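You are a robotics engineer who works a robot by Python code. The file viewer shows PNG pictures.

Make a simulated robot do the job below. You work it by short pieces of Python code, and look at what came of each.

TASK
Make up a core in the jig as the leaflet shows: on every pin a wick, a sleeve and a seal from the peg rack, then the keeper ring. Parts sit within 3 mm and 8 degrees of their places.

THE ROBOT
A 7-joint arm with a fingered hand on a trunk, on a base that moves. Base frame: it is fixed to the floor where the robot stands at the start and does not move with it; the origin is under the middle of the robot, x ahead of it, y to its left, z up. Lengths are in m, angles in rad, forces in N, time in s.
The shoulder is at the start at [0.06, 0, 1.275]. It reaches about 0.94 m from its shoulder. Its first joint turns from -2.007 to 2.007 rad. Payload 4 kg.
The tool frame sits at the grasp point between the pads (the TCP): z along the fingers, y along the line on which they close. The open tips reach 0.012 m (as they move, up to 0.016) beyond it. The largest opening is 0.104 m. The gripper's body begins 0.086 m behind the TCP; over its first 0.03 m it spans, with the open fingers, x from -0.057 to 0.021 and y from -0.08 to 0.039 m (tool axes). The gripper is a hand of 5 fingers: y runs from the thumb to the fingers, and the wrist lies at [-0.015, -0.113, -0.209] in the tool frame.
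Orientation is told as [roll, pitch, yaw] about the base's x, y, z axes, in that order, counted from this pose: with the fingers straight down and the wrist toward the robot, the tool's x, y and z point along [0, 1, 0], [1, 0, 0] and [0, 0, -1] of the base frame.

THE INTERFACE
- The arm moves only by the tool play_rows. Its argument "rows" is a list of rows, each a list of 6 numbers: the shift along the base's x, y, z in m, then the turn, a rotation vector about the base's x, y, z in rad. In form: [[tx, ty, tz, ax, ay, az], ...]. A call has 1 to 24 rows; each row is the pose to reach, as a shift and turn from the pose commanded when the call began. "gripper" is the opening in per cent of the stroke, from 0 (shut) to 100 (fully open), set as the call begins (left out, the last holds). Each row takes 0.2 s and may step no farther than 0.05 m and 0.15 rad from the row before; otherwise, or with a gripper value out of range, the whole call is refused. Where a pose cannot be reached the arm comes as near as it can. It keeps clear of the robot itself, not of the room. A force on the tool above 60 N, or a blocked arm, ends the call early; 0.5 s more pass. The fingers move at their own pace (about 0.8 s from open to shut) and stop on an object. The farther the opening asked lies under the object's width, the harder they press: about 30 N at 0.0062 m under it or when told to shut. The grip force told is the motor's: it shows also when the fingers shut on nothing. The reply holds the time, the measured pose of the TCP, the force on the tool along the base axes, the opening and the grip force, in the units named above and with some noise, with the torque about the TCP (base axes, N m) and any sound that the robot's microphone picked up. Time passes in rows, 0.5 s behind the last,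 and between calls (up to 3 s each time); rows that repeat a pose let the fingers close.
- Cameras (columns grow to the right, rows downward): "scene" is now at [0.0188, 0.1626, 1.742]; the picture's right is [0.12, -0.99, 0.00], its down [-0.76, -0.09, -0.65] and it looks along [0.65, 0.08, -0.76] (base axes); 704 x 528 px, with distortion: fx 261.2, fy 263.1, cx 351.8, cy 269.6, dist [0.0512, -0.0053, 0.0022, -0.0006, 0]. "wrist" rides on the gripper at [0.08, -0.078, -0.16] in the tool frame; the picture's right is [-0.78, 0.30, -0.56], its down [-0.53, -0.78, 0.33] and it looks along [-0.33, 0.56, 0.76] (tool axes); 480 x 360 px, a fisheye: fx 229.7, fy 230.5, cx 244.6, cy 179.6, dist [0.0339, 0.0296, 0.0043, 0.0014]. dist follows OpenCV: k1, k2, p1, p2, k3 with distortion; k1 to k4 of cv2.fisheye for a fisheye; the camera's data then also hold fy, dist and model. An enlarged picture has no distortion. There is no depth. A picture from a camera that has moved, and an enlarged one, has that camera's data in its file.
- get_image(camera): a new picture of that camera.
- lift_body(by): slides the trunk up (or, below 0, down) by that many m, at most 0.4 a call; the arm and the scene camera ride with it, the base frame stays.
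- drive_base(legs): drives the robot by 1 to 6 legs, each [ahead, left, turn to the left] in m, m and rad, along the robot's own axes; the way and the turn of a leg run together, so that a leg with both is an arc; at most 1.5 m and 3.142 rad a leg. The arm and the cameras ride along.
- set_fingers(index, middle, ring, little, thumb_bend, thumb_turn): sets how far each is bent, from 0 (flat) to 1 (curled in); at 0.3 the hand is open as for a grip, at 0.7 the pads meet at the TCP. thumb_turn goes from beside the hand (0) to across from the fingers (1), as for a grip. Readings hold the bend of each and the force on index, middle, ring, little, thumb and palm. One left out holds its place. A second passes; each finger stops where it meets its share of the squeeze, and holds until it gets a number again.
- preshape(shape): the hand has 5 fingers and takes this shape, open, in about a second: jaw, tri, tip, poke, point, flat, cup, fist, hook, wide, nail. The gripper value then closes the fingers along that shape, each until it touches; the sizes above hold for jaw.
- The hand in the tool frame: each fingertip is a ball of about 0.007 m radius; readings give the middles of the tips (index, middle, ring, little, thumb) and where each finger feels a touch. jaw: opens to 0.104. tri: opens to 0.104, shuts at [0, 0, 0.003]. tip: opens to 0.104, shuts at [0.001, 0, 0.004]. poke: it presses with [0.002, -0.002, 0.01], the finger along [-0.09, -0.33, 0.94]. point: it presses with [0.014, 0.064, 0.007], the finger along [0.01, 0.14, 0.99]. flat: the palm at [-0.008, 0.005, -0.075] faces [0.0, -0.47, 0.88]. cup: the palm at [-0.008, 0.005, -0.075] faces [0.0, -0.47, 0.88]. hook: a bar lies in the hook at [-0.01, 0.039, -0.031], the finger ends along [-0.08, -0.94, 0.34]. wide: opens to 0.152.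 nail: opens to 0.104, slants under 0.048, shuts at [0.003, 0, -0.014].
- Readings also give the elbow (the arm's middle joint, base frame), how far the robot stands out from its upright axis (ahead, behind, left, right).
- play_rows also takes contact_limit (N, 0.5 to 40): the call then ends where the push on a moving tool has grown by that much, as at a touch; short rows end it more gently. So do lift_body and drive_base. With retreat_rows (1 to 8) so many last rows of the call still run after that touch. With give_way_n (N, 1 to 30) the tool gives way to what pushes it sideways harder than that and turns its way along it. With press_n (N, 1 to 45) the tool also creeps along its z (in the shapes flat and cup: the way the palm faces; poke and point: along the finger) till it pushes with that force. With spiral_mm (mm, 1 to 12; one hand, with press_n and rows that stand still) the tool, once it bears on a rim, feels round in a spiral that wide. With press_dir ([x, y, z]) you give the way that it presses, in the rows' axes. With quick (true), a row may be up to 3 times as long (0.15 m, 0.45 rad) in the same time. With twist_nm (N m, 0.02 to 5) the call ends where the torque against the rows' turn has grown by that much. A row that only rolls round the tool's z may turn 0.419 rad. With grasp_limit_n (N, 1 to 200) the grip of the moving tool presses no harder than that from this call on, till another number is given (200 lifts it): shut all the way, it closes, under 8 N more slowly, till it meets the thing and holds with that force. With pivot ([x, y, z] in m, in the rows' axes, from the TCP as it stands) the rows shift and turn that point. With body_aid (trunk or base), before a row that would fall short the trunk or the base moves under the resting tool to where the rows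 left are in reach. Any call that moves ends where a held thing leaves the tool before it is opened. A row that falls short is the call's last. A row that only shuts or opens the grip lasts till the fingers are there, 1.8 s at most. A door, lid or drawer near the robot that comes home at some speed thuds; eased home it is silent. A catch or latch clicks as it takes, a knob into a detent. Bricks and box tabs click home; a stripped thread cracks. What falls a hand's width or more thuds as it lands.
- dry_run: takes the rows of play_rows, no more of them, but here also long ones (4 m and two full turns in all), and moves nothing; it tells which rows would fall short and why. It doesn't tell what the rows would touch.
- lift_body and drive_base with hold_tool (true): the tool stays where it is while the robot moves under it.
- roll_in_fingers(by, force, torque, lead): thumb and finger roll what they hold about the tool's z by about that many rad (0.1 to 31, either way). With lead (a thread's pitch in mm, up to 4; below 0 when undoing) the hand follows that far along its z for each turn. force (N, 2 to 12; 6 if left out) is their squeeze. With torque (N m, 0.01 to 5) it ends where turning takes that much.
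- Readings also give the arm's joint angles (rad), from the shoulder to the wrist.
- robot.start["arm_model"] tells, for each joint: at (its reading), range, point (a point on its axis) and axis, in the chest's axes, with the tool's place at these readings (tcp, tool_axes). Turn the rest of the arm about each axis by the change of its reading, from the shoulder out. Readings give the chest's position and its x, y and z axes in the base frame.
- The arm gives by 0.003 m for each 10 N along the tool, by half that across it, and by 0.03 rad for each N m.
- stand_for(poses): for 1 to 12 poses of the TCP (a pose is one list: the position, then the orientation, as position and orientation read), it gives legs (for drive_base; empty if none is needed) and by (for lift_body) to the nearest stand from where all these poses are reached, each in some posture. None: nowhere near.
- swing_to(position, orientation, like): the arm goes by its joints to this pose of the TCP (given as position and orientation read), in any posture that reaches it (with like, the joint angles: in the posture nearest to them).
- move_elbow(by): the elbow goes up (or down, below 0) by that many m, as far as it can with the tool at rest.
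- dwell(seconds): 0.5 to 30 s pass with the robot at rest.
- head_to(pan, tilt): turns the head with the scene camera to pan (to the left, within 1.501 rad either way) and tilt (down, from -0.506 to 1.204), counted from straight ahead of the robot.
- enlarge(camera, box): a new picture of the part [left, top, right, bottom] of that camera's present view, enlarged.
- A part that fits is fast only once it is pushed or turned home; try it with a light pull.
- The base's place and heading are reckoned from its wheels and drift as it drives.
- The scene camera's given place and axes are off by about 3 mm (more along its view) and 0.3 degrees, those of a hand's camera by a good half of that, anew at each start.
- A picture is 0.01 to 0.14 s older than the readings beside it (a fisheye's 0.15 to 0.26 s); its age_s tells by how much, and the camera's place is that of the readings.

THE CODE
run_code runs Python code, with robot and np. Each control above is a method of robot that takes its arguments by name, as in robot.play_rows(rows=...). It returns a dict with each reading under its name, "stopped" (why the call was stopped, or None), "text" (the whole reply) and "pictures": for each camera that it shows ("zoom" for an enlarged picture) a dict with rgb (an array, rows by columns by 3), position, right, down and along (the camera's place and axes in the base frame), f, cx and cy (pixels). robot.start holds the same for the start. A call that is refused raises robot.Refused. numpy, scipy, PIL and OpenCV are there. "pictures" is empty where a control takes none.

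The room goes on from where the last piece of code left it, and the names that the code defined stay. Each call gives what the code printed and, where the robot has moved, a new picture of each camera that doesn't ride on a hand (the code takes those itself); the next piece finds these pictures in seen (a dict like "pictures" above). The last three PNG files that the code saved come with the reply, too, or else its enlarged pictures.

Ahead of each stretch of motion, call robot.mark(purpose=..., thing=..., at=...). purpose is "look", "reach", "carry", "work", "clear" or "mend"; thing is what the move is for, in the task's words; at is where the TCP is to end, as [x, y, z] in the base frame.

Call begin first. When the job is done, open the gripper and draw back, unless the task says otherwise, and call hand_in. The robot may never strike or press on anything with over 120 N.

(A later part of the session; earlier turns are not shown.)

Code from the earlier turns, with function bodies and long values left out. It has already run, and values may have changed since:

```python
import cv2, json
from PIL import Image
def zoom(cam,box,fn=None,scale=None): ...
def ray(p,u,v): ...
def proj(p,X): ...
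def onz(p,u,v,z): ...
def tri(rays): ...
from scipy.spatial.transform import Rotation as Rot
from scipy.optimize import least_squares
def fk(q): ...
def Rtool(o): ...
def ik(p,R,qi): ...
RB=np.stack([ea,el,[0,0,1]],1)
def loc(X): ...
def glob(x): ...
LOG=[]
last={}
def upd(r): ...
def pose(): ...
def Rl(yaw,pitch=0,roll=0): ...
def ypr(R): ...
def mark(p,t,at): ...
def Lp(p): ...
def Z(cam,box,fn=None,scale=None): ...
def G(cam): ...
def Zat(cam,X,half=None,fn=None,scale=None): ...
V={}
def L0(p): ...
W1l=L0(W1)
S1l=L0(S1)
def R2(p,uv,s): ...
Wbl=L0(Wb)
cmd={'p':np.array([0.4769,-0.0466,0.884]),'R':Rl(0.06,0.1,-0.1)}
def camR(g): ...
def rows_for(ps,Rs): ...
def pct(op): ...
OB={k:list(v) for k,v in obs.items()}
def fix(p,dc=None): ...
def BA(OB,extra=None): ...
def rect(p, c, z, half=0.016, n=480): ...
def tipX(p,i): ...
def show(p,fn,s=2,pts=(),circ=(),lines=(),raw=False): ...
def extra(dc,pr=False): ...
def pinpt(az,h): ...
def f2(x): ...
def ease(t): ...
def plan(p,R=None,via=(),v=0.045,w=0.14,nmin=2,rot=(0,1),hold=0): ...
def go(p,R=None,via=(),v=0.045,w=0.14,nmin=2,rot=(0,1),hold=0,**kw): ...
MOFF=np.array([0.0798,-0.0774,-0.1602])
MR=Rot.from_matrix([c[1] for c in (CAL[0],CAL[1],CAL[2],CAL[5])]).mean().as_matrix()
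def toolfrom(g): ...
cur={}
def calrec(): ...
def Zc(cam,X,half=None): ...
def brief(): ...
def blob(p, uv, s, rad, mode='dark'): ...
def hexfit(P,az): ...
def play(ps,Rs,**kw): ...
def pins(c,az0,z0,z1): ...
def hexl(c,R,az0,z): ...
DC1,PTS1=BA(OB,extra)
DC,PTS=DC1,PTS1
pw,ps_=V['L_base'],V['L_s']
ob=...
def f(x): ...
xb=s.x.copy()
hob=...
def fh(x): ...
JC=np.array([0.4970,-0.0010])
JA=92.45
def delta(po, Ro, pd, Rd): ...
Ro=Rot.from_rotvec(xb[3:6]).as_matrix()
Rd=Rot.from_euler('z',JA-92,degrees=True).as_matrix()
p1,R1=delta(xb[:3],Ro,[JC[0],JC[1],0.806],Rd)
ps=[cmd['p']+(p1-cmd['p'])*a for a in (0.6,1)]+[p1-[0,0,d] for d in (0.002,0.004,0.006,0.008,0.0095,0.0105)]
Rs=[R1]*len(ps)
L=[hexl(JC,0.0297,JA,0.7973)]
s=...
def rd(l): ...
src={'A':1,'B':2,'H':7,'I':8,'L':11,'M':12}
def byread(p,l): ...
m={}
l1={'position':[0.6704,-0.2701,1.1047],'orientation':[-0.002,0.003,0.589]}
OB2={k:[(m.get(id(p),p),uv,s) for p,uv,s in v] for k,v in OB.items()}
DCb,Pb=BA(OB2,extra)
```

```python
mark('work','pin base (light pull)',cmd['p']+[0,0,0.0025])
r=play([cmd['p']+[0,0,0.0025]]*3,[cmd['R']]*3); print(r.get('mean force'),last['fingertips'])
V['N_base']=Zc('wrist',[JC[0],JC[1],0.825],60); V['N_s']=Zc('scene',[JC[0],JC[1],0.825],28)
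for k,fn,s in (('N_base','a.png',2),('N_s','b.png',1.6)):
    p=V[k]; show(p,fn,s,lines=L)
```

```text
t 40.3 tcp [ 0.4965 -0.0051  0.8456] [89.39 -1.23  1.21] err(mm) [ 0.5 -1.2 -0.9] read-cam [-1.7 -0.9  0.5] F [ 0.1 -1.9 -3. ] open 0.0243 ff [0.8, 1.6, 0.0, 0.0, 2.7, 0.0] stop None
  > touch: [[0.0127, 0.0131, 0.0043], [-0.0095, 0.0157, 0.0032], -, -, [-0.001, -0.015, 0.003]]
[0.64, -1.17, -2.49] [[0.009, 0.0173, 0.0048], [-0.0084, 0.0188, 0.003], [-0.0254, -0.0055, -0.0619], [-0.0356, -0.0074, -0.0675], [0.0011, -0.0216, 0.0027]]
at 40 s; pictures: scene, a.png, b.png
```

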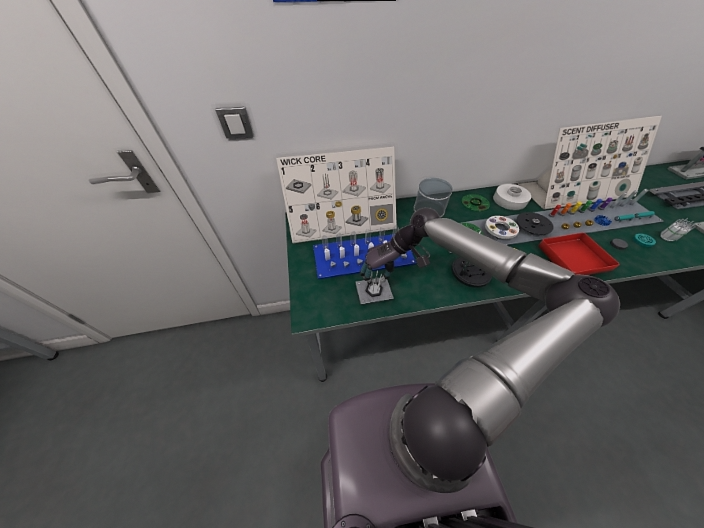

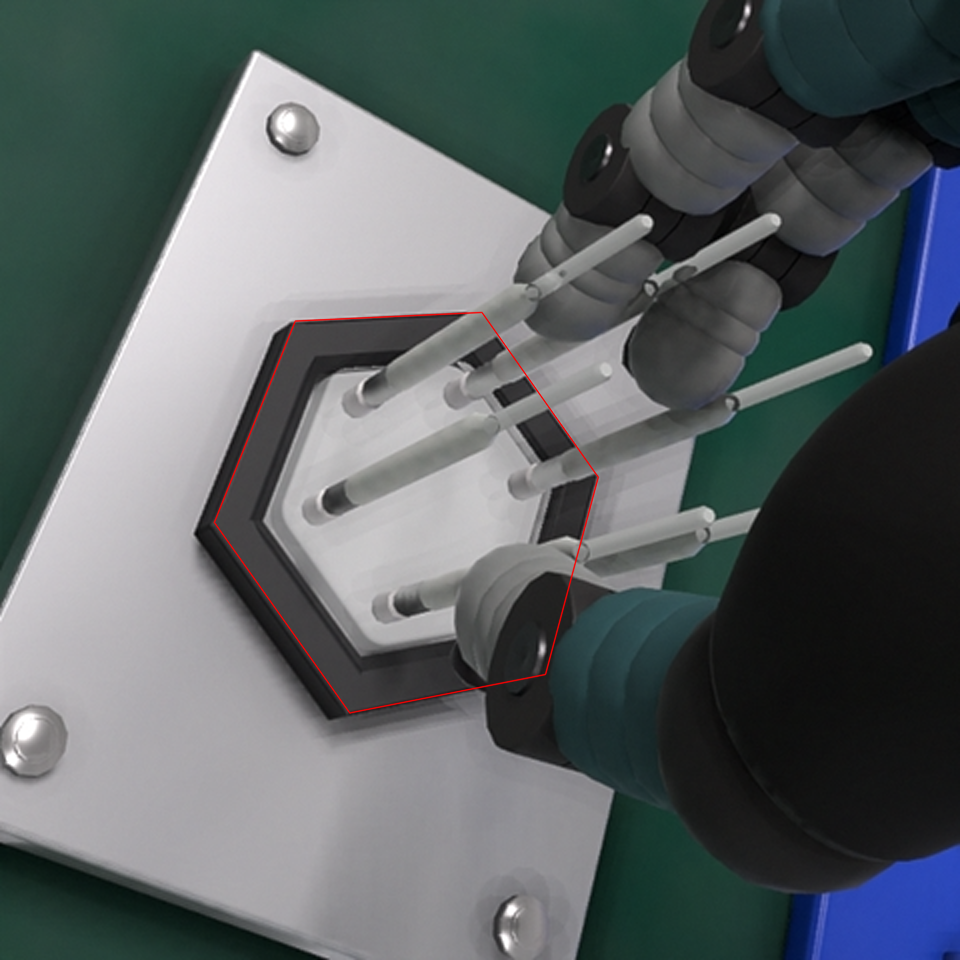

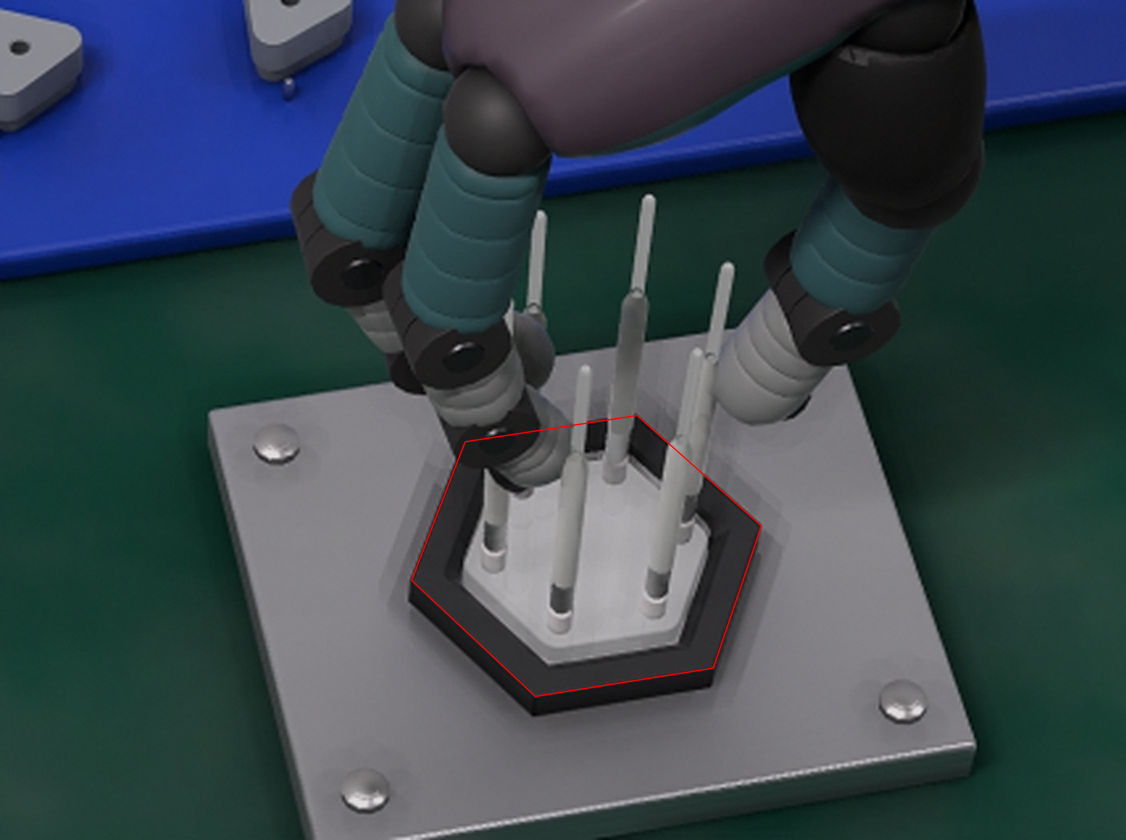

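```python
DC,PTS=DCb,Pb
for k in list(V):
    if id(V[k]) in m: V[k]=m[id(V[k])]
W1l=m[id(W1l)]; Wbl=m[id(Wbl)]; OB=OB2
from scipy.ndimage import map_coordinates, gaussian_filter1d
def radial(p,c,z,r0,r1,chan=None,n=180,sign=-1):
    q=fix(p); th=np.arange(n)*2*np.pi/n; rr=np.arange(r0,r1,0.00005)
    X=np.stack([c[0]+np.outer(np.cos(th),rr),c[1]+np.outer(np.sin(th),rr),np.full((n,len(rr)),z)],-1)
    uv=proj(q,X.reshape(-1,3)); g=p['rgb'].astype(float); g=g[...,chan] if chan is not None else g.mean(2)
    I=map_coordinates(g,[uv[:,1],uv[:,0]],order=1).reshape(n,-1)
    d=sign*gaussian_filter1d(I,2,axis=1,order=1) if sign else gaussian_filter1d(I,1.5,axis=1)
    return th,rr[np.argmax(d,1)]
def four(th,r,K=9):
    return {k:(round(float(np.abs(np.mean(r*np.exp(-1j*k*th))))*(2000 if k else 1000),2),round(float(-np.degrees(np.angle(np.mean(r*np.exp(-1j*k*th))))/max(k,1)),1)) for k in range(K+1)}
cw=onz(fix(V['H_w1']),547/1.5,297/1.5,PTS['wick1'][2]); cs=onz(fix(V['H_se1']),465.5/1.5,313/1.5,PTS['seal1'][2])
thw,rw=radial(V['H_w1'],cw,cw[2],0.004,0.012,0); print('wick',four(thw,rw),rw.min(),rw.max())
ths,rs=radial(V['H_se1'],cs,cs[2],0.004,0.013,0); print('seal',four(ths,rs),rs.min(),rs.max())
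th,r=radial(V['H_w1'],cw,cw[2],0.001,0.004,0,sign=1); print('wick hole',four(th,r,2))
th,r=radial(V['H_se1'],cs,cs[2],0.001,0.004,0,sign=1); print('seal hole',four(th,r,2))
print(np.round(rw[::3]*1000,1)); print(np.round(rs[::3]*1000,1))
ims=[rect(fix(V['H_w1']),cw,cw[2]),rect(fix(V['H_se1']),cs,cs[2]),rect(fix(V['H_sl1']),PTS['peg1'],0.846)]
Image.fromarray(np.hstack(ims)).save('a.png')
show(V['H_sl1'],'b.png',2);
```

```text
wick {0: (8.5, -0.0), 1: (0.76, 155.9), 2: (0.51, 53.1), 3: (0.81, 5.5), 4: (0.56, 18.7), 5: (0.18, -24.7), 6: (0.37, 22.1), 7: (0.33, -3.5), 8: (0.35, 15.8), 9: (0.23, -10.1)} 0.006649999999999984 0.011849999999999953
seal {0: (9.0, -0.0), 1: (0.13, 145.3), 2: (0.02, 43.1), 3: (1.87, 18.7), 4: (0.04, 41.9), 5: (0.02, 30.3), 6: (0.35, 18.8), 7: (0.01, 5.4), 8: (0.02, 20.5), 9: (0.02, -17.2)} 0.00734999999999998 0.011299999999999956
wick hole {0: (2.25, -0.0), 1: (0.12, 152.6), 2: (0.0, 53.3)}
seal hole {0: (1.61, -0.0), 1: (0.19, 147.5), 2: (0.07, 4.2)}
[ 8.3  8.8  9.2  9.4  9.3  9.2  8.7  8.3  8.   7.8  7.7  7.7  7.7  7.9  8.2  8.6  9.1  9.9 10.9 11.8  8.4  9.   9.4  9.6  9.4  9.   8.5  8.   7.6  7.2  7.
  6.8 11.  10.2  9.7  9.3  9.   8.9  8.9  8.9  9.1  9.4  9.5  9.6  9.4  8.9  8.3  7.9  7.4  7.1  6.9  6.7  6.7  6.6  6.6  6.7  6.8  7.1  7.4  7.8]
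[ 9.7 10.4 10.9 11.1 11.1 10.7 10.1  9.3  8.7  8.2  7.9  7.6  7.5  7.5  7.5  7.6  7.8  8.1  8.6  9.1  9.9 10.6 11.1 11.3 11.2 11.  10.2  9.4  8.8  8.3  7.9
  7.7  7.6  7.5  7.5  7.7  7.9  8.2  8.6  9.2  9.9 10.6 11.  11.1 11.  10.6  9.9  9.2  8.5  8.1  7.7  7.5  7.4  7.3  7.3  7.4  7.7  8.   8.4  9. ]
at 40 s; pictures: a.png, b.png
```

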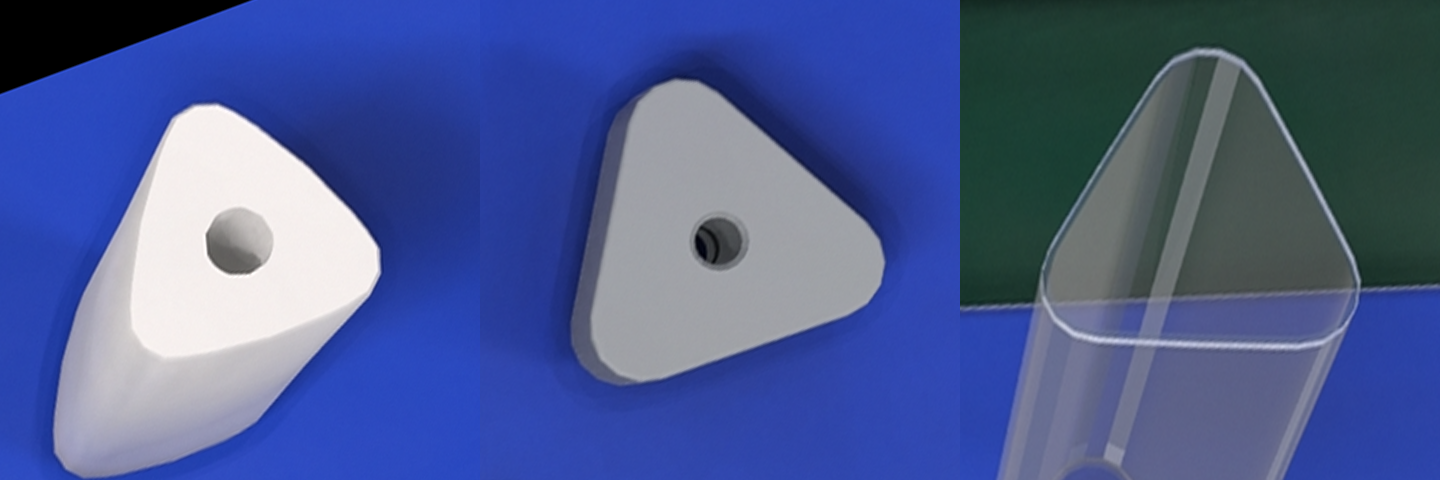

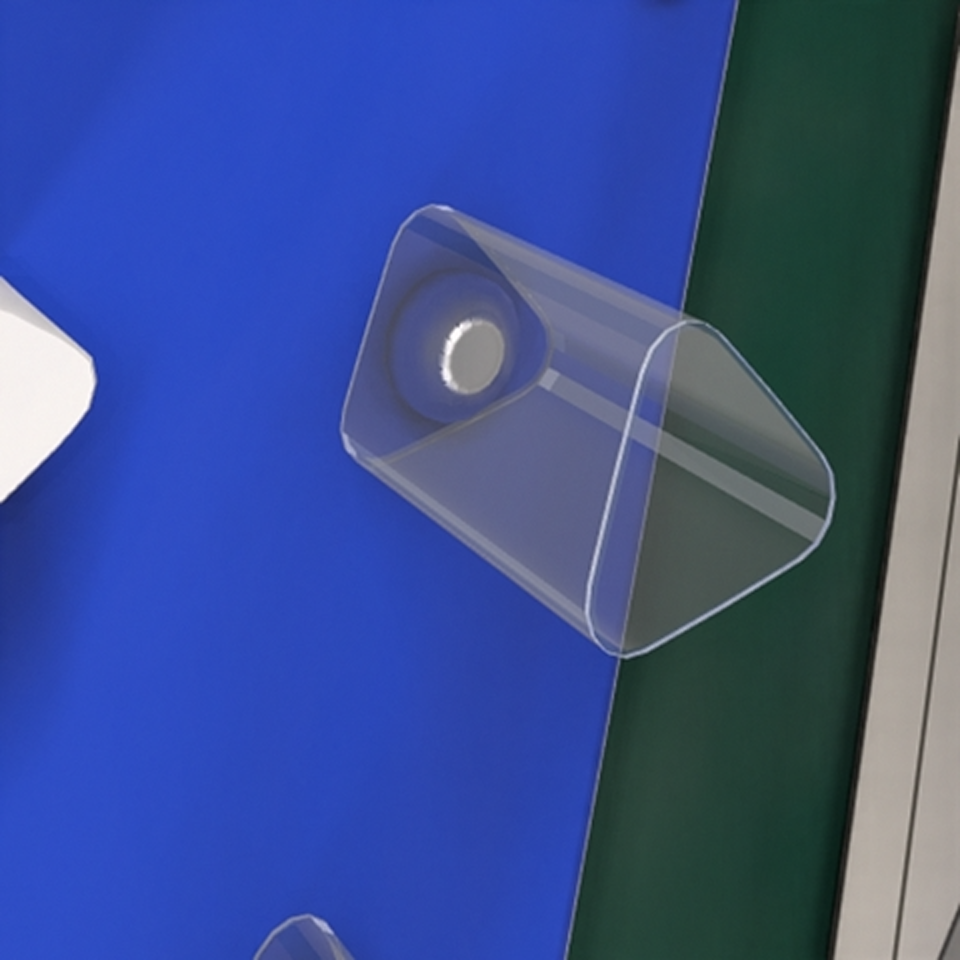

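```python
from scipy.spatial import ConvexHull
def calrec(): cur['p'],cur['R']=pose()
def brief():
    print('t',last['time_s'],'tcp',cur['p'],np.round(ypr(cur['R']),2),'err',np.round((cur['p']-cmd['p'])*1000,1),'F',np.round(np.array(last.get('mean force') or last['ft_force'])@RB,1),'open',last['opening'],'ff',[last['finger forces'][i] for i in (0,1,4)])
def Zc(cam,X,half=None):
    p=Zat(cam,X,half); p['cam']=cam
    return byread(p,last) if cam=='wrist' else p
calrec()
# outlines (corner along +x)
sel=(np.degrees(thw)>250)|(np.degrees(thw)<35)
def fw(x): 
    t=thw[sel]-x[0]; return x[1]+x[2]*np.cos(3*t)+x[3]*np.cos(6*t)+x[4]*np.cos(9*t)+0.00012*np.cos(thw[sel]-np.radians(153))-rw[sel]
s=least_squares(fw,[0.3,0.008,0.001,0,0],x_scale=0.001); WK=s.x; print(np.degrees(WK[0]),WK[1:]*1000,np.std(s.fun)*1000)
t=np.arange(72)*2*np.pi/72; r_=WK[1]+WK[2]*np.cos(3*t)+WK[3]*np.cos(6*t)+WK[4]*np.cos(9*t)
OW=np.c_[r_*np.cos(t),r_*np.sin(t)]
def rtri(a,rc,n=8):
    P=[]
    for k in range(3):
        c=2*(a-rc)*np.array([np.cos(k*2*np.pi/3),np.sin(k*2*np.pi/3)])
        for u in np.linspace(-np.pi/3,np.pi/3,n): P.append(c+rc*np.array([np.cos(u+k*2*np.pi/3),np.sin(u+k*2*np.pi/3)]))
    return np.array(P)
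def resample(P,step,closed=True):
    Q=np.vstack([P,P[:1]]) if closed else np.array(P)
    out=[];T=[]
    d=np.r_[0,np.cumsum(np.linalg.norm(np.diff(Q,axis=0),axis=1))]
    for s_ in np.arange(step/2,d[-1],step):
        i=min(np.searchsorted(d,s_)-1,len(Q)-2); e=Q[i+1]-Q[i]; L_=np.linalg.norm(e); out.append(Q[i]+e*(s_-d[i])/L_); T.append(e/L_)
    return np.array(out),np.array(T)
def at(P,z): return np.c_[P,np.full(len(P),z)]
def circ(r,n=24): t=np.arange(n)*2*np.pi/n; return np.c_[r*np.cos(t),r*np.sin(t)]
OS=rtri(0.0075,0.0038)
def sil(P3,c):
    # silhouette loop of a convex point set seen from c (object frame)
    d=P3-c; w=d.mean(0); w/=np.linalg.norm(w); a=np.cross(w,[0.3,0.5,0.1]); a/=np.linalg.norm(a); b=np.cross(w,a)
    return P3[ConvexHull(np.c_[d@a,d@b]/(d@w)[:,None]).vertices]
def cat(*L): return tuple(np.concatenate(x) for x in zip(*L))
def E(P,step=0.0007,kind=0,closed=True):
    X,T=resample(P,step,closed); return X,T,np.full(len(X),kind)
HW=0.0455
def m_wick(c): return cat(E(sil(np.vstack([at(OW,0),at(OW,HW)]),c)),E(at(circ(0.00225),HW),0.0005))
def m_sealtop(c): return cat(E(at(OS,0)),E(at(circ(0.0016),0),0.0005))
def search(q,X,T,K,W,img=None,thr=2.5):
    uv=proj(q,X); t=proj(q,X+T*1e-4)-uv; t/=np.linalg.norm(t,axis=1)[:,None]+1e-12; n=np.c_[-t[:,1],t[:,0]]
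    mm=q['f']/np.linalg.norm(X.mean(0)-q['position'])/1000; Wp=max(W*mm,1.5)
    s=np.arange(-Wp-4,Wp+4.01,0.25); I=0
    im=q['rgb'].astype(float)
    for o in (-1.5,0,1.5):
        g=uv[:,None]+n[:,None]*s[None,:,None]+t[:,None]*o
        I=I+np.stack([map_coordinates(im[...,c],[g[...,1],g[...,0]],order=1,mode='nearest') for c in range(3)],-1)/3
    sg=4*max(0.8,q['f']/(1700 if q['cam']=='wrist' else 1900))
    e0=np.linalg.norm(gaussian_filter1d(I,sg,axis=1,order=1),axis=2)*4/1.7
    e1=-gaussian_filter1d(I.mean(2),sg*1.2,axis=1,order=2)*16*2
    e=np.where(K[:,None]==1,np.maximum(e1,0),e0)
    pk=(e>=np.roll(e,1,1))&(e>=np.roll(e,-1,1))&(np.abs(s)<=Wp)[None]
    sc=np.where(pk,np.minimum(e,25)**0.7*np.exp(-0.5*(s/(0.7*Wp))**2),0); j=sc.argmax(1); st=e[np.arange(len(e)),j]
    H_,W_=im.shape[:2]
    ok=(sc.max(1)>0)&(st>thr)&(uv[:,0]>2)&(uv[:,1]>2)&(uv[:,0]<W_-3)&(uv[:,1]<H_-3)
    return uv+n*s[j][:,None],n,ok,mm,np.minimum(1,st/10)
def edgefit(views,model,p0,R0_,sp=(0.003,)*3,sr=(0.05,)*3,Ws=(1.5,0.8,0.5,0.3,0.3),mask=None,thr=2.5):
    x=np.zeros(6); p0=np.array(p0,float); sig=np.r_[sp,sr]
    def TR(x): return p0+x[:3],Rot.from_rotvec(x[3:]).as_matrix()@R0_
    for W in Ws:
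        p,R=TR(x); D=[]
        for q in views:
            X,T,K=model(R.T@(q['position']-p)); Xw=X@R.T+p
            if mask is not None:
                k=mask(q,Xw); X,T,K,Xw=X[k],T[k],K[k],Xw[k]
            if len(X)==0: continue
            tg,n,ok,mm,w=search(q,Xw,T@R.T,K,W,thr=thr); D.append((q,X[ok],tg[ok],n[ok],mm,w[ok]*(1 if q['cam']=='wrist' else 0.5),len(ok)))
        def res(x):
            p,R=TR(x); return [((proj(q,X@R.T+p)-tg)*n).sum(1)/mm for q,X,tg,n,mm,w,_ in D if len(X)]
        ww=np.concatenate([d[5] for d in D]); c=max(0.08,W/4)
        def f(x):
            e=np.concatenate(res(x)); return np.r_[np.sign(e)*np.sqrt(np.log1p((e/c)**2))*c*np.sqrt(ww)/0.25,x/sig]
        s=least_squares(f,x,x_scale=sig); x=s.x
    info={'in':[(int((np.abs(e)<0.15).sum()),d[6]) for e,d in zip(res(x),[d for d in D if len(d[1])])],'sd':np.sqrt(np.diag(np.linalg.inv(s.jac.T@s.jac)))*[1000,1000,1000,57.3,57.3,57.3],'cost':s.cost}
    return (*TR(x),info)
def Rz(a): return Rot.from_euler('z',a,degrees=True).as_matrix()
def ang(R): return np.degrees(Rot.from_matrix(R).as_euler('xyz'))
def draw(q,items,s=2,crop=None):
    im=cv2.resize(q['rgb'],None,fx=s,fy=s,interpolation=cv2.INTER_CUBIC)
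    for model,p,R in items:
        X,T,K=model(R.T@(q['position']-p))
        for u,v in (proj(q,X@R.T+p)+.5)*s-.5: cv2.circle(im,(int(round(u*16)),int(round(v*16))),12,(255,0,0),-1,cv2.LINE_AA,4)
    return im
def bestyaw(views,model,p0,yaws,**kw):
    out=[edgefit(views,model,p0,Rz(a),**kw) for a in yaws]
    return max(out,key=lambda o:sum(i[0] for i in o[2]['in']))
s1,s2=fix(V['B_sr1']),fix(V['B_sr2'])
WICK=[];SEAL=[]
for q,uv in [(s1,(364,386)),(s1,(575,357)),(s1,(784,328)),(s2,(374,397)),(s2,(577,368)),(s2,(777,340))]:
    c=onz(q,(uv[0]+.5)/1.6-.5,(uv[1]+.5)/1.6-.5,0.8344)-[0,0,HW]
    p,R,i=bestyaw([q],m_wick,c,(-15,5,25),sp=(.001,.001,.0001),sr=(.002,.002,.3)); WICK.append((p,R)); print('wick',p,np.round(ang(R),1),i['in'])
for q,uv in [(s1,(448,571)),(s1,(636,568)),(s1,(825,535)),(s2,(376,586)),(s2,(624,563)),(s2,(841,546))]:
    c=onz(q,(uv[0]+.5)/1.6-.5,(uv[1]+.5)/1.6-.5,0.8008)
    p,R,i=bestyaw([q],m_sealtop,c,(-15,5,25,45),sp=(.001,.001,.0001),sr=(.002,.002,.3)); SEAL.append((p,R)); print('seal',p,np.round(ang(R),1),i['in'])
it=[(m_wick,*w) for w in WICK]+[(m_sealtop,*w) for w in SEAL]
Image.fromarray(np.vstack([draw(s1,it,1.6)[330:660],draw(s2,it,1.6)[300:700]])).save('a.png')
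p,R,i=edgefit([fix(V['H_w1']),s1],m_wick,*WICK[0]); print(p,ang(R),i)
```

```text
18.383931522019157 [7.851  1.3567 0.3335 0.0524] 0.06439037511735052
wick [0.6545 0.1409 0.7889] [-0.   0.  14.6] [(176, 234)]
wick [0.657  0.0868 0.7889] [-0.   0.  13.4] [(164, 234)]
wick [0.6595 0.033  0.7889] [0.  0.  2.2] [(186, 234)]
wick [ 0.662  -0.021   0.7889] [-0.   0.  -7.2] [(145, 234)]
wick [ 0.6645 -0.0751  0.7889] [ -0.    0.  -17.9] [(149, 234)]
wick [ 0.6671 -0.1292  0.7889] [-0.   0.  -6.9] [(175, 234)]
seal [0.6195 0.1251 0.8008] [-0.  -0.  18.8] [(109, 109)]
seal [0.6137 0.0778 0.8008] [-0.  -0.  35.4] [(107, 109)]
seal [0.6179 0.0284 0.8008] [-0.  -0.  27.6] [(109, 109)]
seal [ 0.6273 -0.017   0.8008] [-0.   0.  15.9] [(109, 109)]
seal [ 0.6258 -0.0823  0.8008] [-0.  -0.   1.1] [(109, 109)]
seal [ 0.6236 -0.1396  0.8008] [  0.    0.  -25.4] [(109, 109)]
[0.6543 0.1412 0.789 ] [ 0.0304 -0.0074 17.0429] {'in': [(130, 234), (156, 234)], 'sd': array([0.0615, 0.0564, 0.1181, 0.0915, 0.0912, 0.3546]), 'cost': np.float64(12.502894469449611)}
at 40 s; pictures: a.png
```

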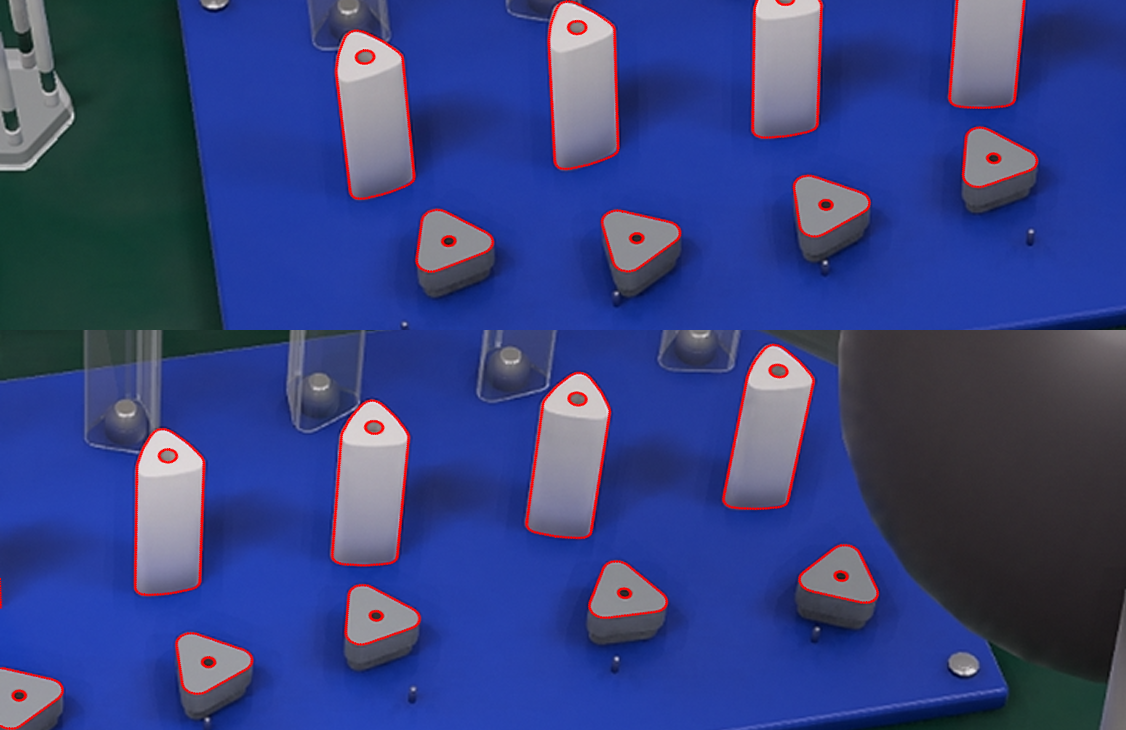

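```python
WICK[0]=(p,Rz(17))
def grasp_pose(c,yaw,z,off=(-0.0003,0.0002)):
    R=Rl(yaw); t=np.array([c[0],c[1],z])-R[:,0]*off[0]-R[:,1]*off[1]; return t,R
def leave_and_reach(t,R,up,thing,op,zt=0.892,pre=0.03,first=1,v=0.042):
    p0=cmd['p']; via=[[p0[0],p0[1],up]] if up>p0[2]+0.002 else []
    mid=(p0+t)/2; via+=[[mid[0],mid[1],max(zt,up)+0.006],[t[0],t[1],t[2]+pre]]
    ps,Rs=plan(t,R,via=via,v=v,rot=(0.2,0.78))
    ps=[cmd['p']]*first+ps; Rs=[cmd['R']]*first+Rs
    d=robot.dry_run(rows=rows_for(ps,Rs))['text']
    if not d.startswith('every'): print(d); return None
    return ps,Rs
t,R=grasp_pose(WICK[0][0],137,0.8320)
o=leave_and_reach(t,R,0.886,'wick',0.04,pre=0.035)
if o: print(len(o[0])); print(np.array(o[0]))
```

```text
14
[[ 0.496  -0.0039  0.8465]
 [ 0.496  -0.0039  0.8617]
 [ 0.496  -0.0039  0.8831]
 [ 0.5011  0.0008  0.8899]
 [ 0.5215  0.0194  0.8943]
 [ 0.549   0.0446  0.897 ]
 [ 0.5745  0.0679  0.898 ]
 [ 0.5991  0.0904  0.8953]
 [ 0.6262  0.1151  0.8879]
 [ 0.6473  0.1344  0.8773]
 [ 0.6543  0.1408  0.8651]
 [ 0.6543  0.1408  0.8454]
 [ 0.6543  0.1408  0.8342]
 [ 0.6543  0.1408  0.832 ]]
at 40 s; pictures: scene
```

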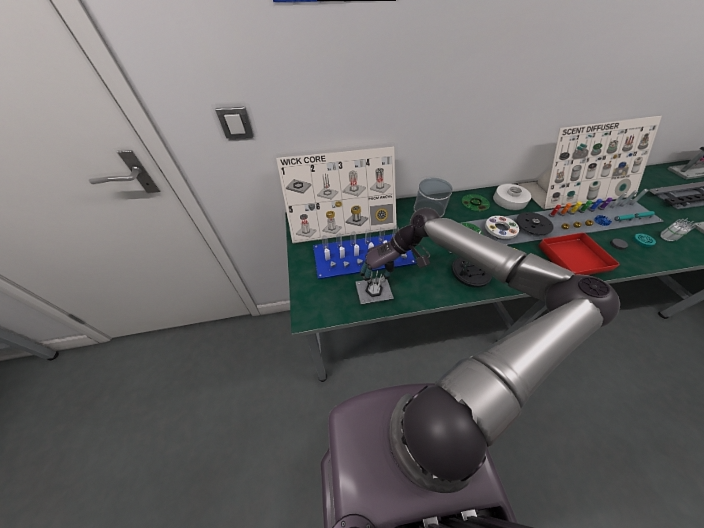

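```python
def clear(thing,z,op,first=1,v=0.02,R=None,dxy=(0,0)):
    t=np.array([cmd['p'][0]+dxy[0],cmd['p'][1]+dxy[1],z]); mark('clear',thing,t)
    ps,Rs=plan(t,R,v=v); return play([cmd['p']]*first+ps,[cmd['R']]*first+Rs,gripper=pct(op))
r=clear('pin base',0.890,0.040)
V['O_w']=Zc('wrist',[JC[0],JC[1],0.83],48); V['O_s']=Zc('scene',[JC[0],JC[1],0.83],28)
show(V['O_w'],'a.png',2); show(V['O_s'],'b.png',1.6);
```

```text
t 42.5 tcp [ 0.4948 -0.0062  0.8902] [89.32 -1.38  1.32] err [-1.1 -2.3  0.2] F [ 0.9  0.7 -0.5] open 0.0398 ff [0.0, 0.0, 0.0]
at 43 s; pictures: scene, a.png, b.png
```

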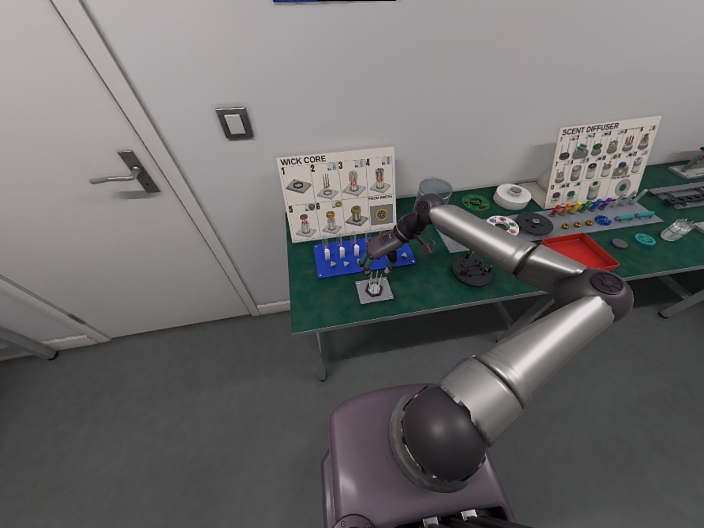

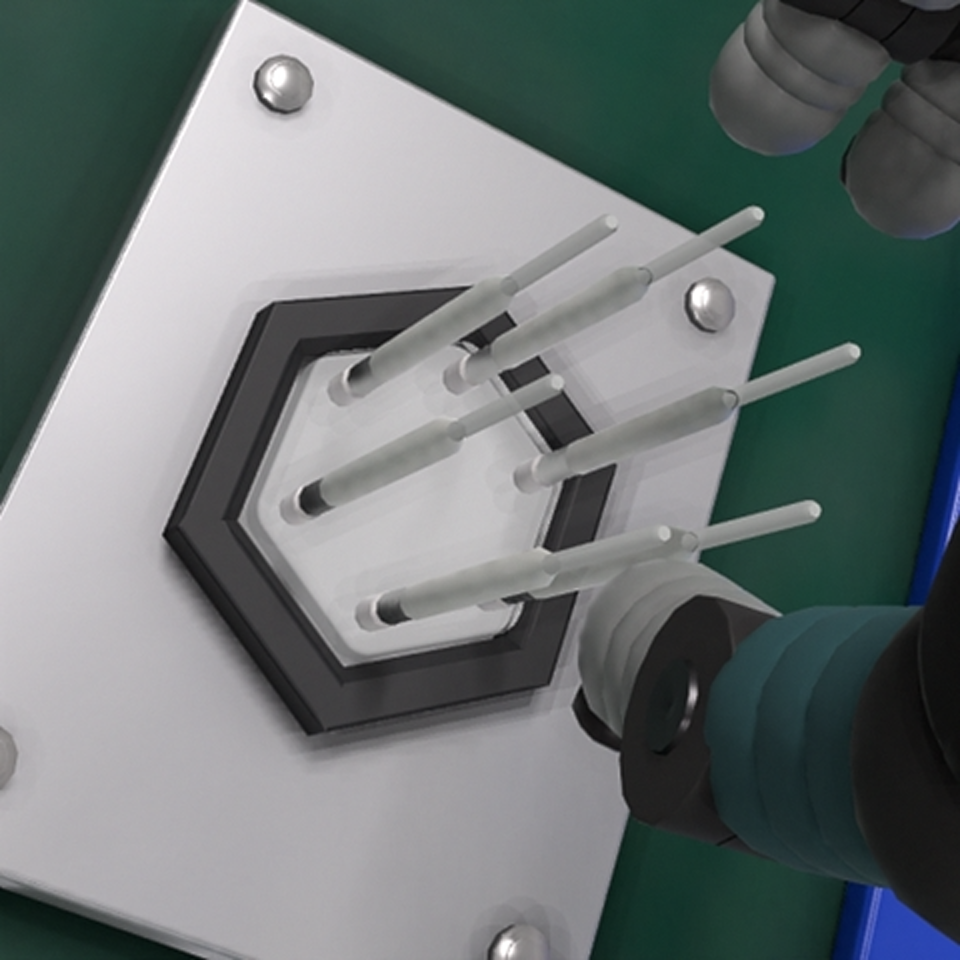

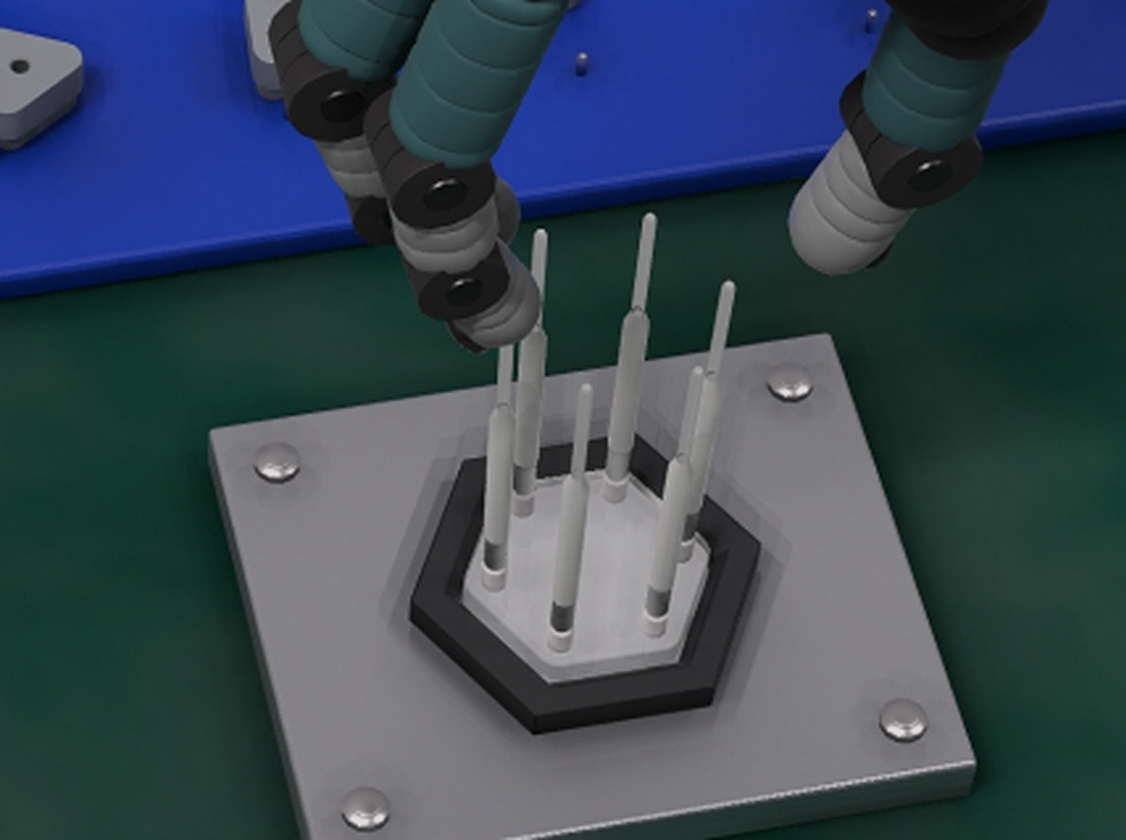

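```python
for k in ('N_base',): V[k]=byread(V[k],LOG[13])
JV=[V['A_jig'],V['L_base'],V['O_w'],V['N_base']]
sc_={'FL':(-1,1),'FR':(-1,-1),'BR':(1,-1),'BL':(1,1)}
JO=[]
for k,v in sc_.items():
    for p,uv,s in OB['jig '+k]:
        if any(p is q for q in JV) or p['cam']=='scene' and p is not S1l and p is not V['A_s']: JO.append((p,uv,s,('s',)+v))
for p,s,d in ((V['O_w'],2,{'FL':(284,84),'BL':(711,305)}),(V['O_s'],1.6,{'BL':(277,462),'BR':(790,382),'FL':(366,807),'FR':(903,719)}),(V['N_base'],2,{'FL':(293,128),'FR':(33,740),'BR':(522,927)})):
    for k,uv in d.items(): JO.append((p,uv,s,('s',)+sc_[k]))
for p,uv,s,az in hob:
    p=m.get(id(p),p); JO.append((p,uv,s,('h',az-32+30)))
for uv,az in (((271,303),150),((179,528),-150),((326,730),-90),((550,684),-30)): JO.append((V['O_w'],uv,2,('h',az)))
for uv,az in (((608,224),150),((753,216),90),((850,353),30),((810,512),-30),((661,536),-90),((554,385),-150)): JO.append((V['O_w'],uv,2,('t',az)))
for uv,az in (((541,235),30),((650,219),-30),((728,287),-90),((698,373),-150),((585,389),150)): JO.append((V['O_s'],uv,1.6,('t',az)))
for uv,az in (((341,392),150),((455,381),90),((525,479),30),((368,614),-90),((292,509),-150)): JO.append((V['O_w'],uv,2,('f',az)))
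for uv,az in (((523,507),30),((615,493),-30),((655,628),-150),((560,643),150),((493,582),90)): JO.append((V['O_s'],uv,1.6,('f',az)))
def shift(q,d):
    q=dict(q); q['position']=q['position']+d[:3]; Rn=Rot.from_rotvec(d[3:]).as_matrix()@camR(q); q['right'],q['down'],q['along']=Rn.T; return q
def jpt(x,k):
    u=lambda a:np.array([np.cos(np.radians(a)),np.sin(np.radians(a)),0])
    if k[0]=='s': X=np.array([k[1]*x[4],k[2]*x[5],x[6]])
    if k[0]=='h': X=x[7]*u(k[1])
    if k[0]=='t': X=x[8]*u(k[1]+x[14])+[x[12],x[13],x[9]]
    if k[0]=='f': X=x[10]*u(k[1]+x[14])+[x[15],x[16],x[11]]
    return x[:3]+Rz(x[3])@X
def f(x):
    res=[]
    for p,uv,s,k in JO:
        q=fix(p); j=[i for i,v in enumerate(JV) if v is p]
        if j: q=shift(q,x[17+6*j[0]:23+6*j[0]])
        X=jpt(x,k); mmpp=np.linalg.norm(X-q['position'])/q['f']*1000
        res+=list((proj(q,X)[0]-((np.array(uv)+.5)/s-.5))*mmpp/np.hypot(0.08,0.5*mmpp))
    return np.r_[res,x[17:]/np.tile([.001]*3+[.0015]*3,len(JV))]
x0=np.r_[0.4955,-0.0016,0.797,2.5,0.035,0.045,-0.005,0.0297,0.0175,0.071,0.0158,-0.001,0,0,0,0,0,np.zeros(6*len(JV))]
xs=np.full(len(x0),0.001); xs[[3,14]]=1
s=least_squares(f,x0,x_scale=xs,loss='soft_l1'); XJ=s.x; print(XJ[:4],XJ[4:17]*1000,'\n',XJ[17:].reshape(-1,6)*1000,np.std(s.fun),np.abs(s.fun).max())
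oo=shift(fix(V['O_w']),XJ[29:35]); aa=shift(fix(V['A_jig']),XJ[17:23]); ss=fix(V['O_s'])
for nm,ob_ in {'BL':[(oo,(775,274),2),(aa,(376,53),2),(ss,(210,431),1.6)],'BR':[(aa,(908,358),2),(ss,(829,334),1.6)],'hexbot-148':[(oo,(163,535),2),(ss,(712,704),1.6)],'hexbot-88':[(oo,(308,735),2)]}.items():
    if len(ob_)>1: X,e=tri([R2(*a) for a in ob_]); print(nm,Rz(-XJ[3])@(X-XJ[:3])*1000,np.round(e,4))
```

```text
[ 0.495  -0.0015  0.7972  2.6871] [  34.9182   44.9687   -4.8697   29.7823   17.6063   73.2602   15.85      1.091     0.0455   -0.0042 -482.6865   -0.115    -0.1668] 
 [[-0.1115 -0.0336 -0.3395 -0.0063 -0.0076 -0.168 ]
 [ 0.3915  0.2017  0.6193  0.7013  0.2416 -0.9299]
 [-1.1575  0.5801 -2.4586  0.2684  0.6311 -0.3348]
 [-0.4628  0.8222 -0.7354  0.3795  0.4547 -0.1035]] 0.9256329939114522 3.9373324450985714
BL [44.1203 54.6731 -5.7432] [0.0003 0.0003 0.0002]
BR [ 45.5594 -55.218   -7.7685] [0.0002 0.0002]
hexbot-148 [-25.9349 -15.0449  -5.3914] [0. 0.]
at 43 s; pictures: none, as the robot has not moved
```

```python
JP=XJ[:3].copy(); JR=Rz(XJ[3]); JC=JP[:2]; PA=XJ[3]+XJ[14]
def u2(a): return np.array([np.cos(np.radians(a)),np.sin(np.radians(a)),0])
def pinax(az,h):
    # world point on the axis of the pin at azimuth az (30,90,..), h over the plate
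    return JP+u2(az+PA)*(0.01585+(0.0176-0.01585)*h/0.0722)+[0,0,0.0011+h]
HEX=np.array([0.02978*u2(30+60*k)[:2] for k in range(6)])
PLT=np.array([[.045,.055],[-.045,.055],[-.045,-.055],[.045,-.055]])
def ball(c,r,n=60):
    i=np.arange(n)+.5; z=1-2*i/n; t=i*2.39996; return np.array(c)+r*np.c_[np.sqrt(1-z*z)*np.cos(t),np.sqrt(1-z*z)*np.sin(t),z]
def m_jig(c,pins=True):
    L=[E(sil(np.vstack([at(HEX,0),at(HEX,-0.006)]),c),0.001)]
    for k in range(4):
        a,b=PLT[k],PLT[(k+1)%4]; n=(a+b)/2; n=n/np.linalg.norm(n)
        if (c[:2]-(a+b)/2)@n<0: L.append(E(at(np.array([a,b]),-0.0063),0.003,closed=False))
    return cat(*L)
def m_pins(c):
    L=[]
    for az in range(30,360,60):
        a,b=[JR.T@(pinax(az,h)-JP) for h in (0.060,0.0722)]
        X,T,K=E(sil(np.vstack([ball(a,0.00118),ball(b,0.00118)]),c),0.001); k=(X-a)@(b-a)>0; L.append((X[k],T[k],K[k]))
    return cat(*L)
def m_jp(c): return cat(m_jig(c),m_pins(c))
def reg(p,model=m_jp,pr=True):
    q=fix(p)
    if q['cam']=='wrist':
        # freedom: shift of the camera, small turn
        P,R,i=edgefit([q],model,JP,JR,sp=(0.002,)*3,sr=(0.002,)*3,Ws=(3,2,1,0.5,0.3,0.3))
    else: P,R,i=edgefit([q],model,JP,JR,sp=(0.0004,)*3,sr=(0.0005,)*3,Ws=(1,0.6,0.4))
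    D=JR@R.T; q['position']=JP+D@(q['position']-P); q['right'],q['down'],q['along']=(D@camR(q)).T
    if q['cam']=='wrist': q['tcp_true']=JP+D@(q['tcp']-P); q['R_true']=D@q['R']
    if pr: print('reg',q['cam'],np.round((JP-P)*1000,2),np.round(ang(D),2),i['in'],np.round(i['sd'],2))
    return q
for k in ('O_w','A_jig','L_base','N_base','O_s','B_sj'): q=reg(V[k])
Image.fromarray(draw(reg(V['O_w']),[(m_jp,JP,JR)],2)).save('a.png')
t,R=grasp_pose(WICK[0][0],137,0.8320)
ps,Rs=plan(t,R,via=[[0.575,0.068,0.893],[t[0],t[1],0.865]],rot=(0.05,0.78),v=0.042)
mark('reach','wick',t); r=play(ps,Rs,gripper=pct(0.028)); print(last['joint angles'],last['fingertips'])
V['P_w']=Zc('wrist',WICK[0][0]+[0,0,0.03],45); V['P_s']=Zc('scene',WICK[0][0]+[0,0,0.03],22)
a=show(V['P_w'],None,1.5,circ=[(tipX(V['P_w'],i),0.007) for i in (0,1,4)],lines=[at(OW,HW)@WICK[0][1].T+WICK[0][0]])
Image.fromarray(a).save('b.png'); show(V['P_s'],'c.png',1.2);
```

```text
reg wrist [-1.21  0.67 -2.38] [ 0.05  0.08 -0.  ] [(260, 435)] [0.07 0.08 0.19 0.05 0.05 0.07]
reg wrist [-0.07 -0.04  0.33] [0.03 0.03 0.02] [(164, 461)] [0.07 0.04 0.16 0.07 0.08 0.06]
reg wrist [0.51 0.37 0.04] [0.12 0.1  0.01] [(156, 432)] [0.09 0.1  0.26 0.08 0.07 0.09]
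reg wrist [-0.42  0.89 -0.73] [0.01 0.07 0.01] [(215, 432)] [0.07 0.08 0.18 0.06 0.05 0.07]
reg scene [ 0.08 -0.11  0.2 ] [-0.01  0.   -0.  ] [(256, 435)] [0.2  0.07 0.3  0.03 0.03 0.03]
reg scene [ 0.07 -0.08  0.04] [-0. -0.  0.] [(131, 435)] [0.2  0.09 0.31 0.03 0.03 0.03]
reg wrist [-1.21  0.67 -2.38] [ 0.05  0.08 -0.  ] [(260, 435)] [0.07 0.08 0.19 0.05 0.05 0.07]
t 45.9 tcp [0.6504 0.1384 0.8322] [136.71  -0.11   0.06] err [-3.9 -2.5  0.2] F [0.9 0.  0.4] open 0.0295 ff [0.1, 0.0, 0.0]
[0.117, 1.555, 1.429, 0.445, -0.855, 1.817, -2.0] [[0.0089, 0.0205, 0.0035], [-0.0088, 0.0205, 0.0028], [-0.0255, -0.0072, -0.0548], [-0.0363, -0.0098, -0.0619], [-0.0009, -0.022, 0.0029]]
at 46 s; pictures: scene, a.png, b.png, c.png
```

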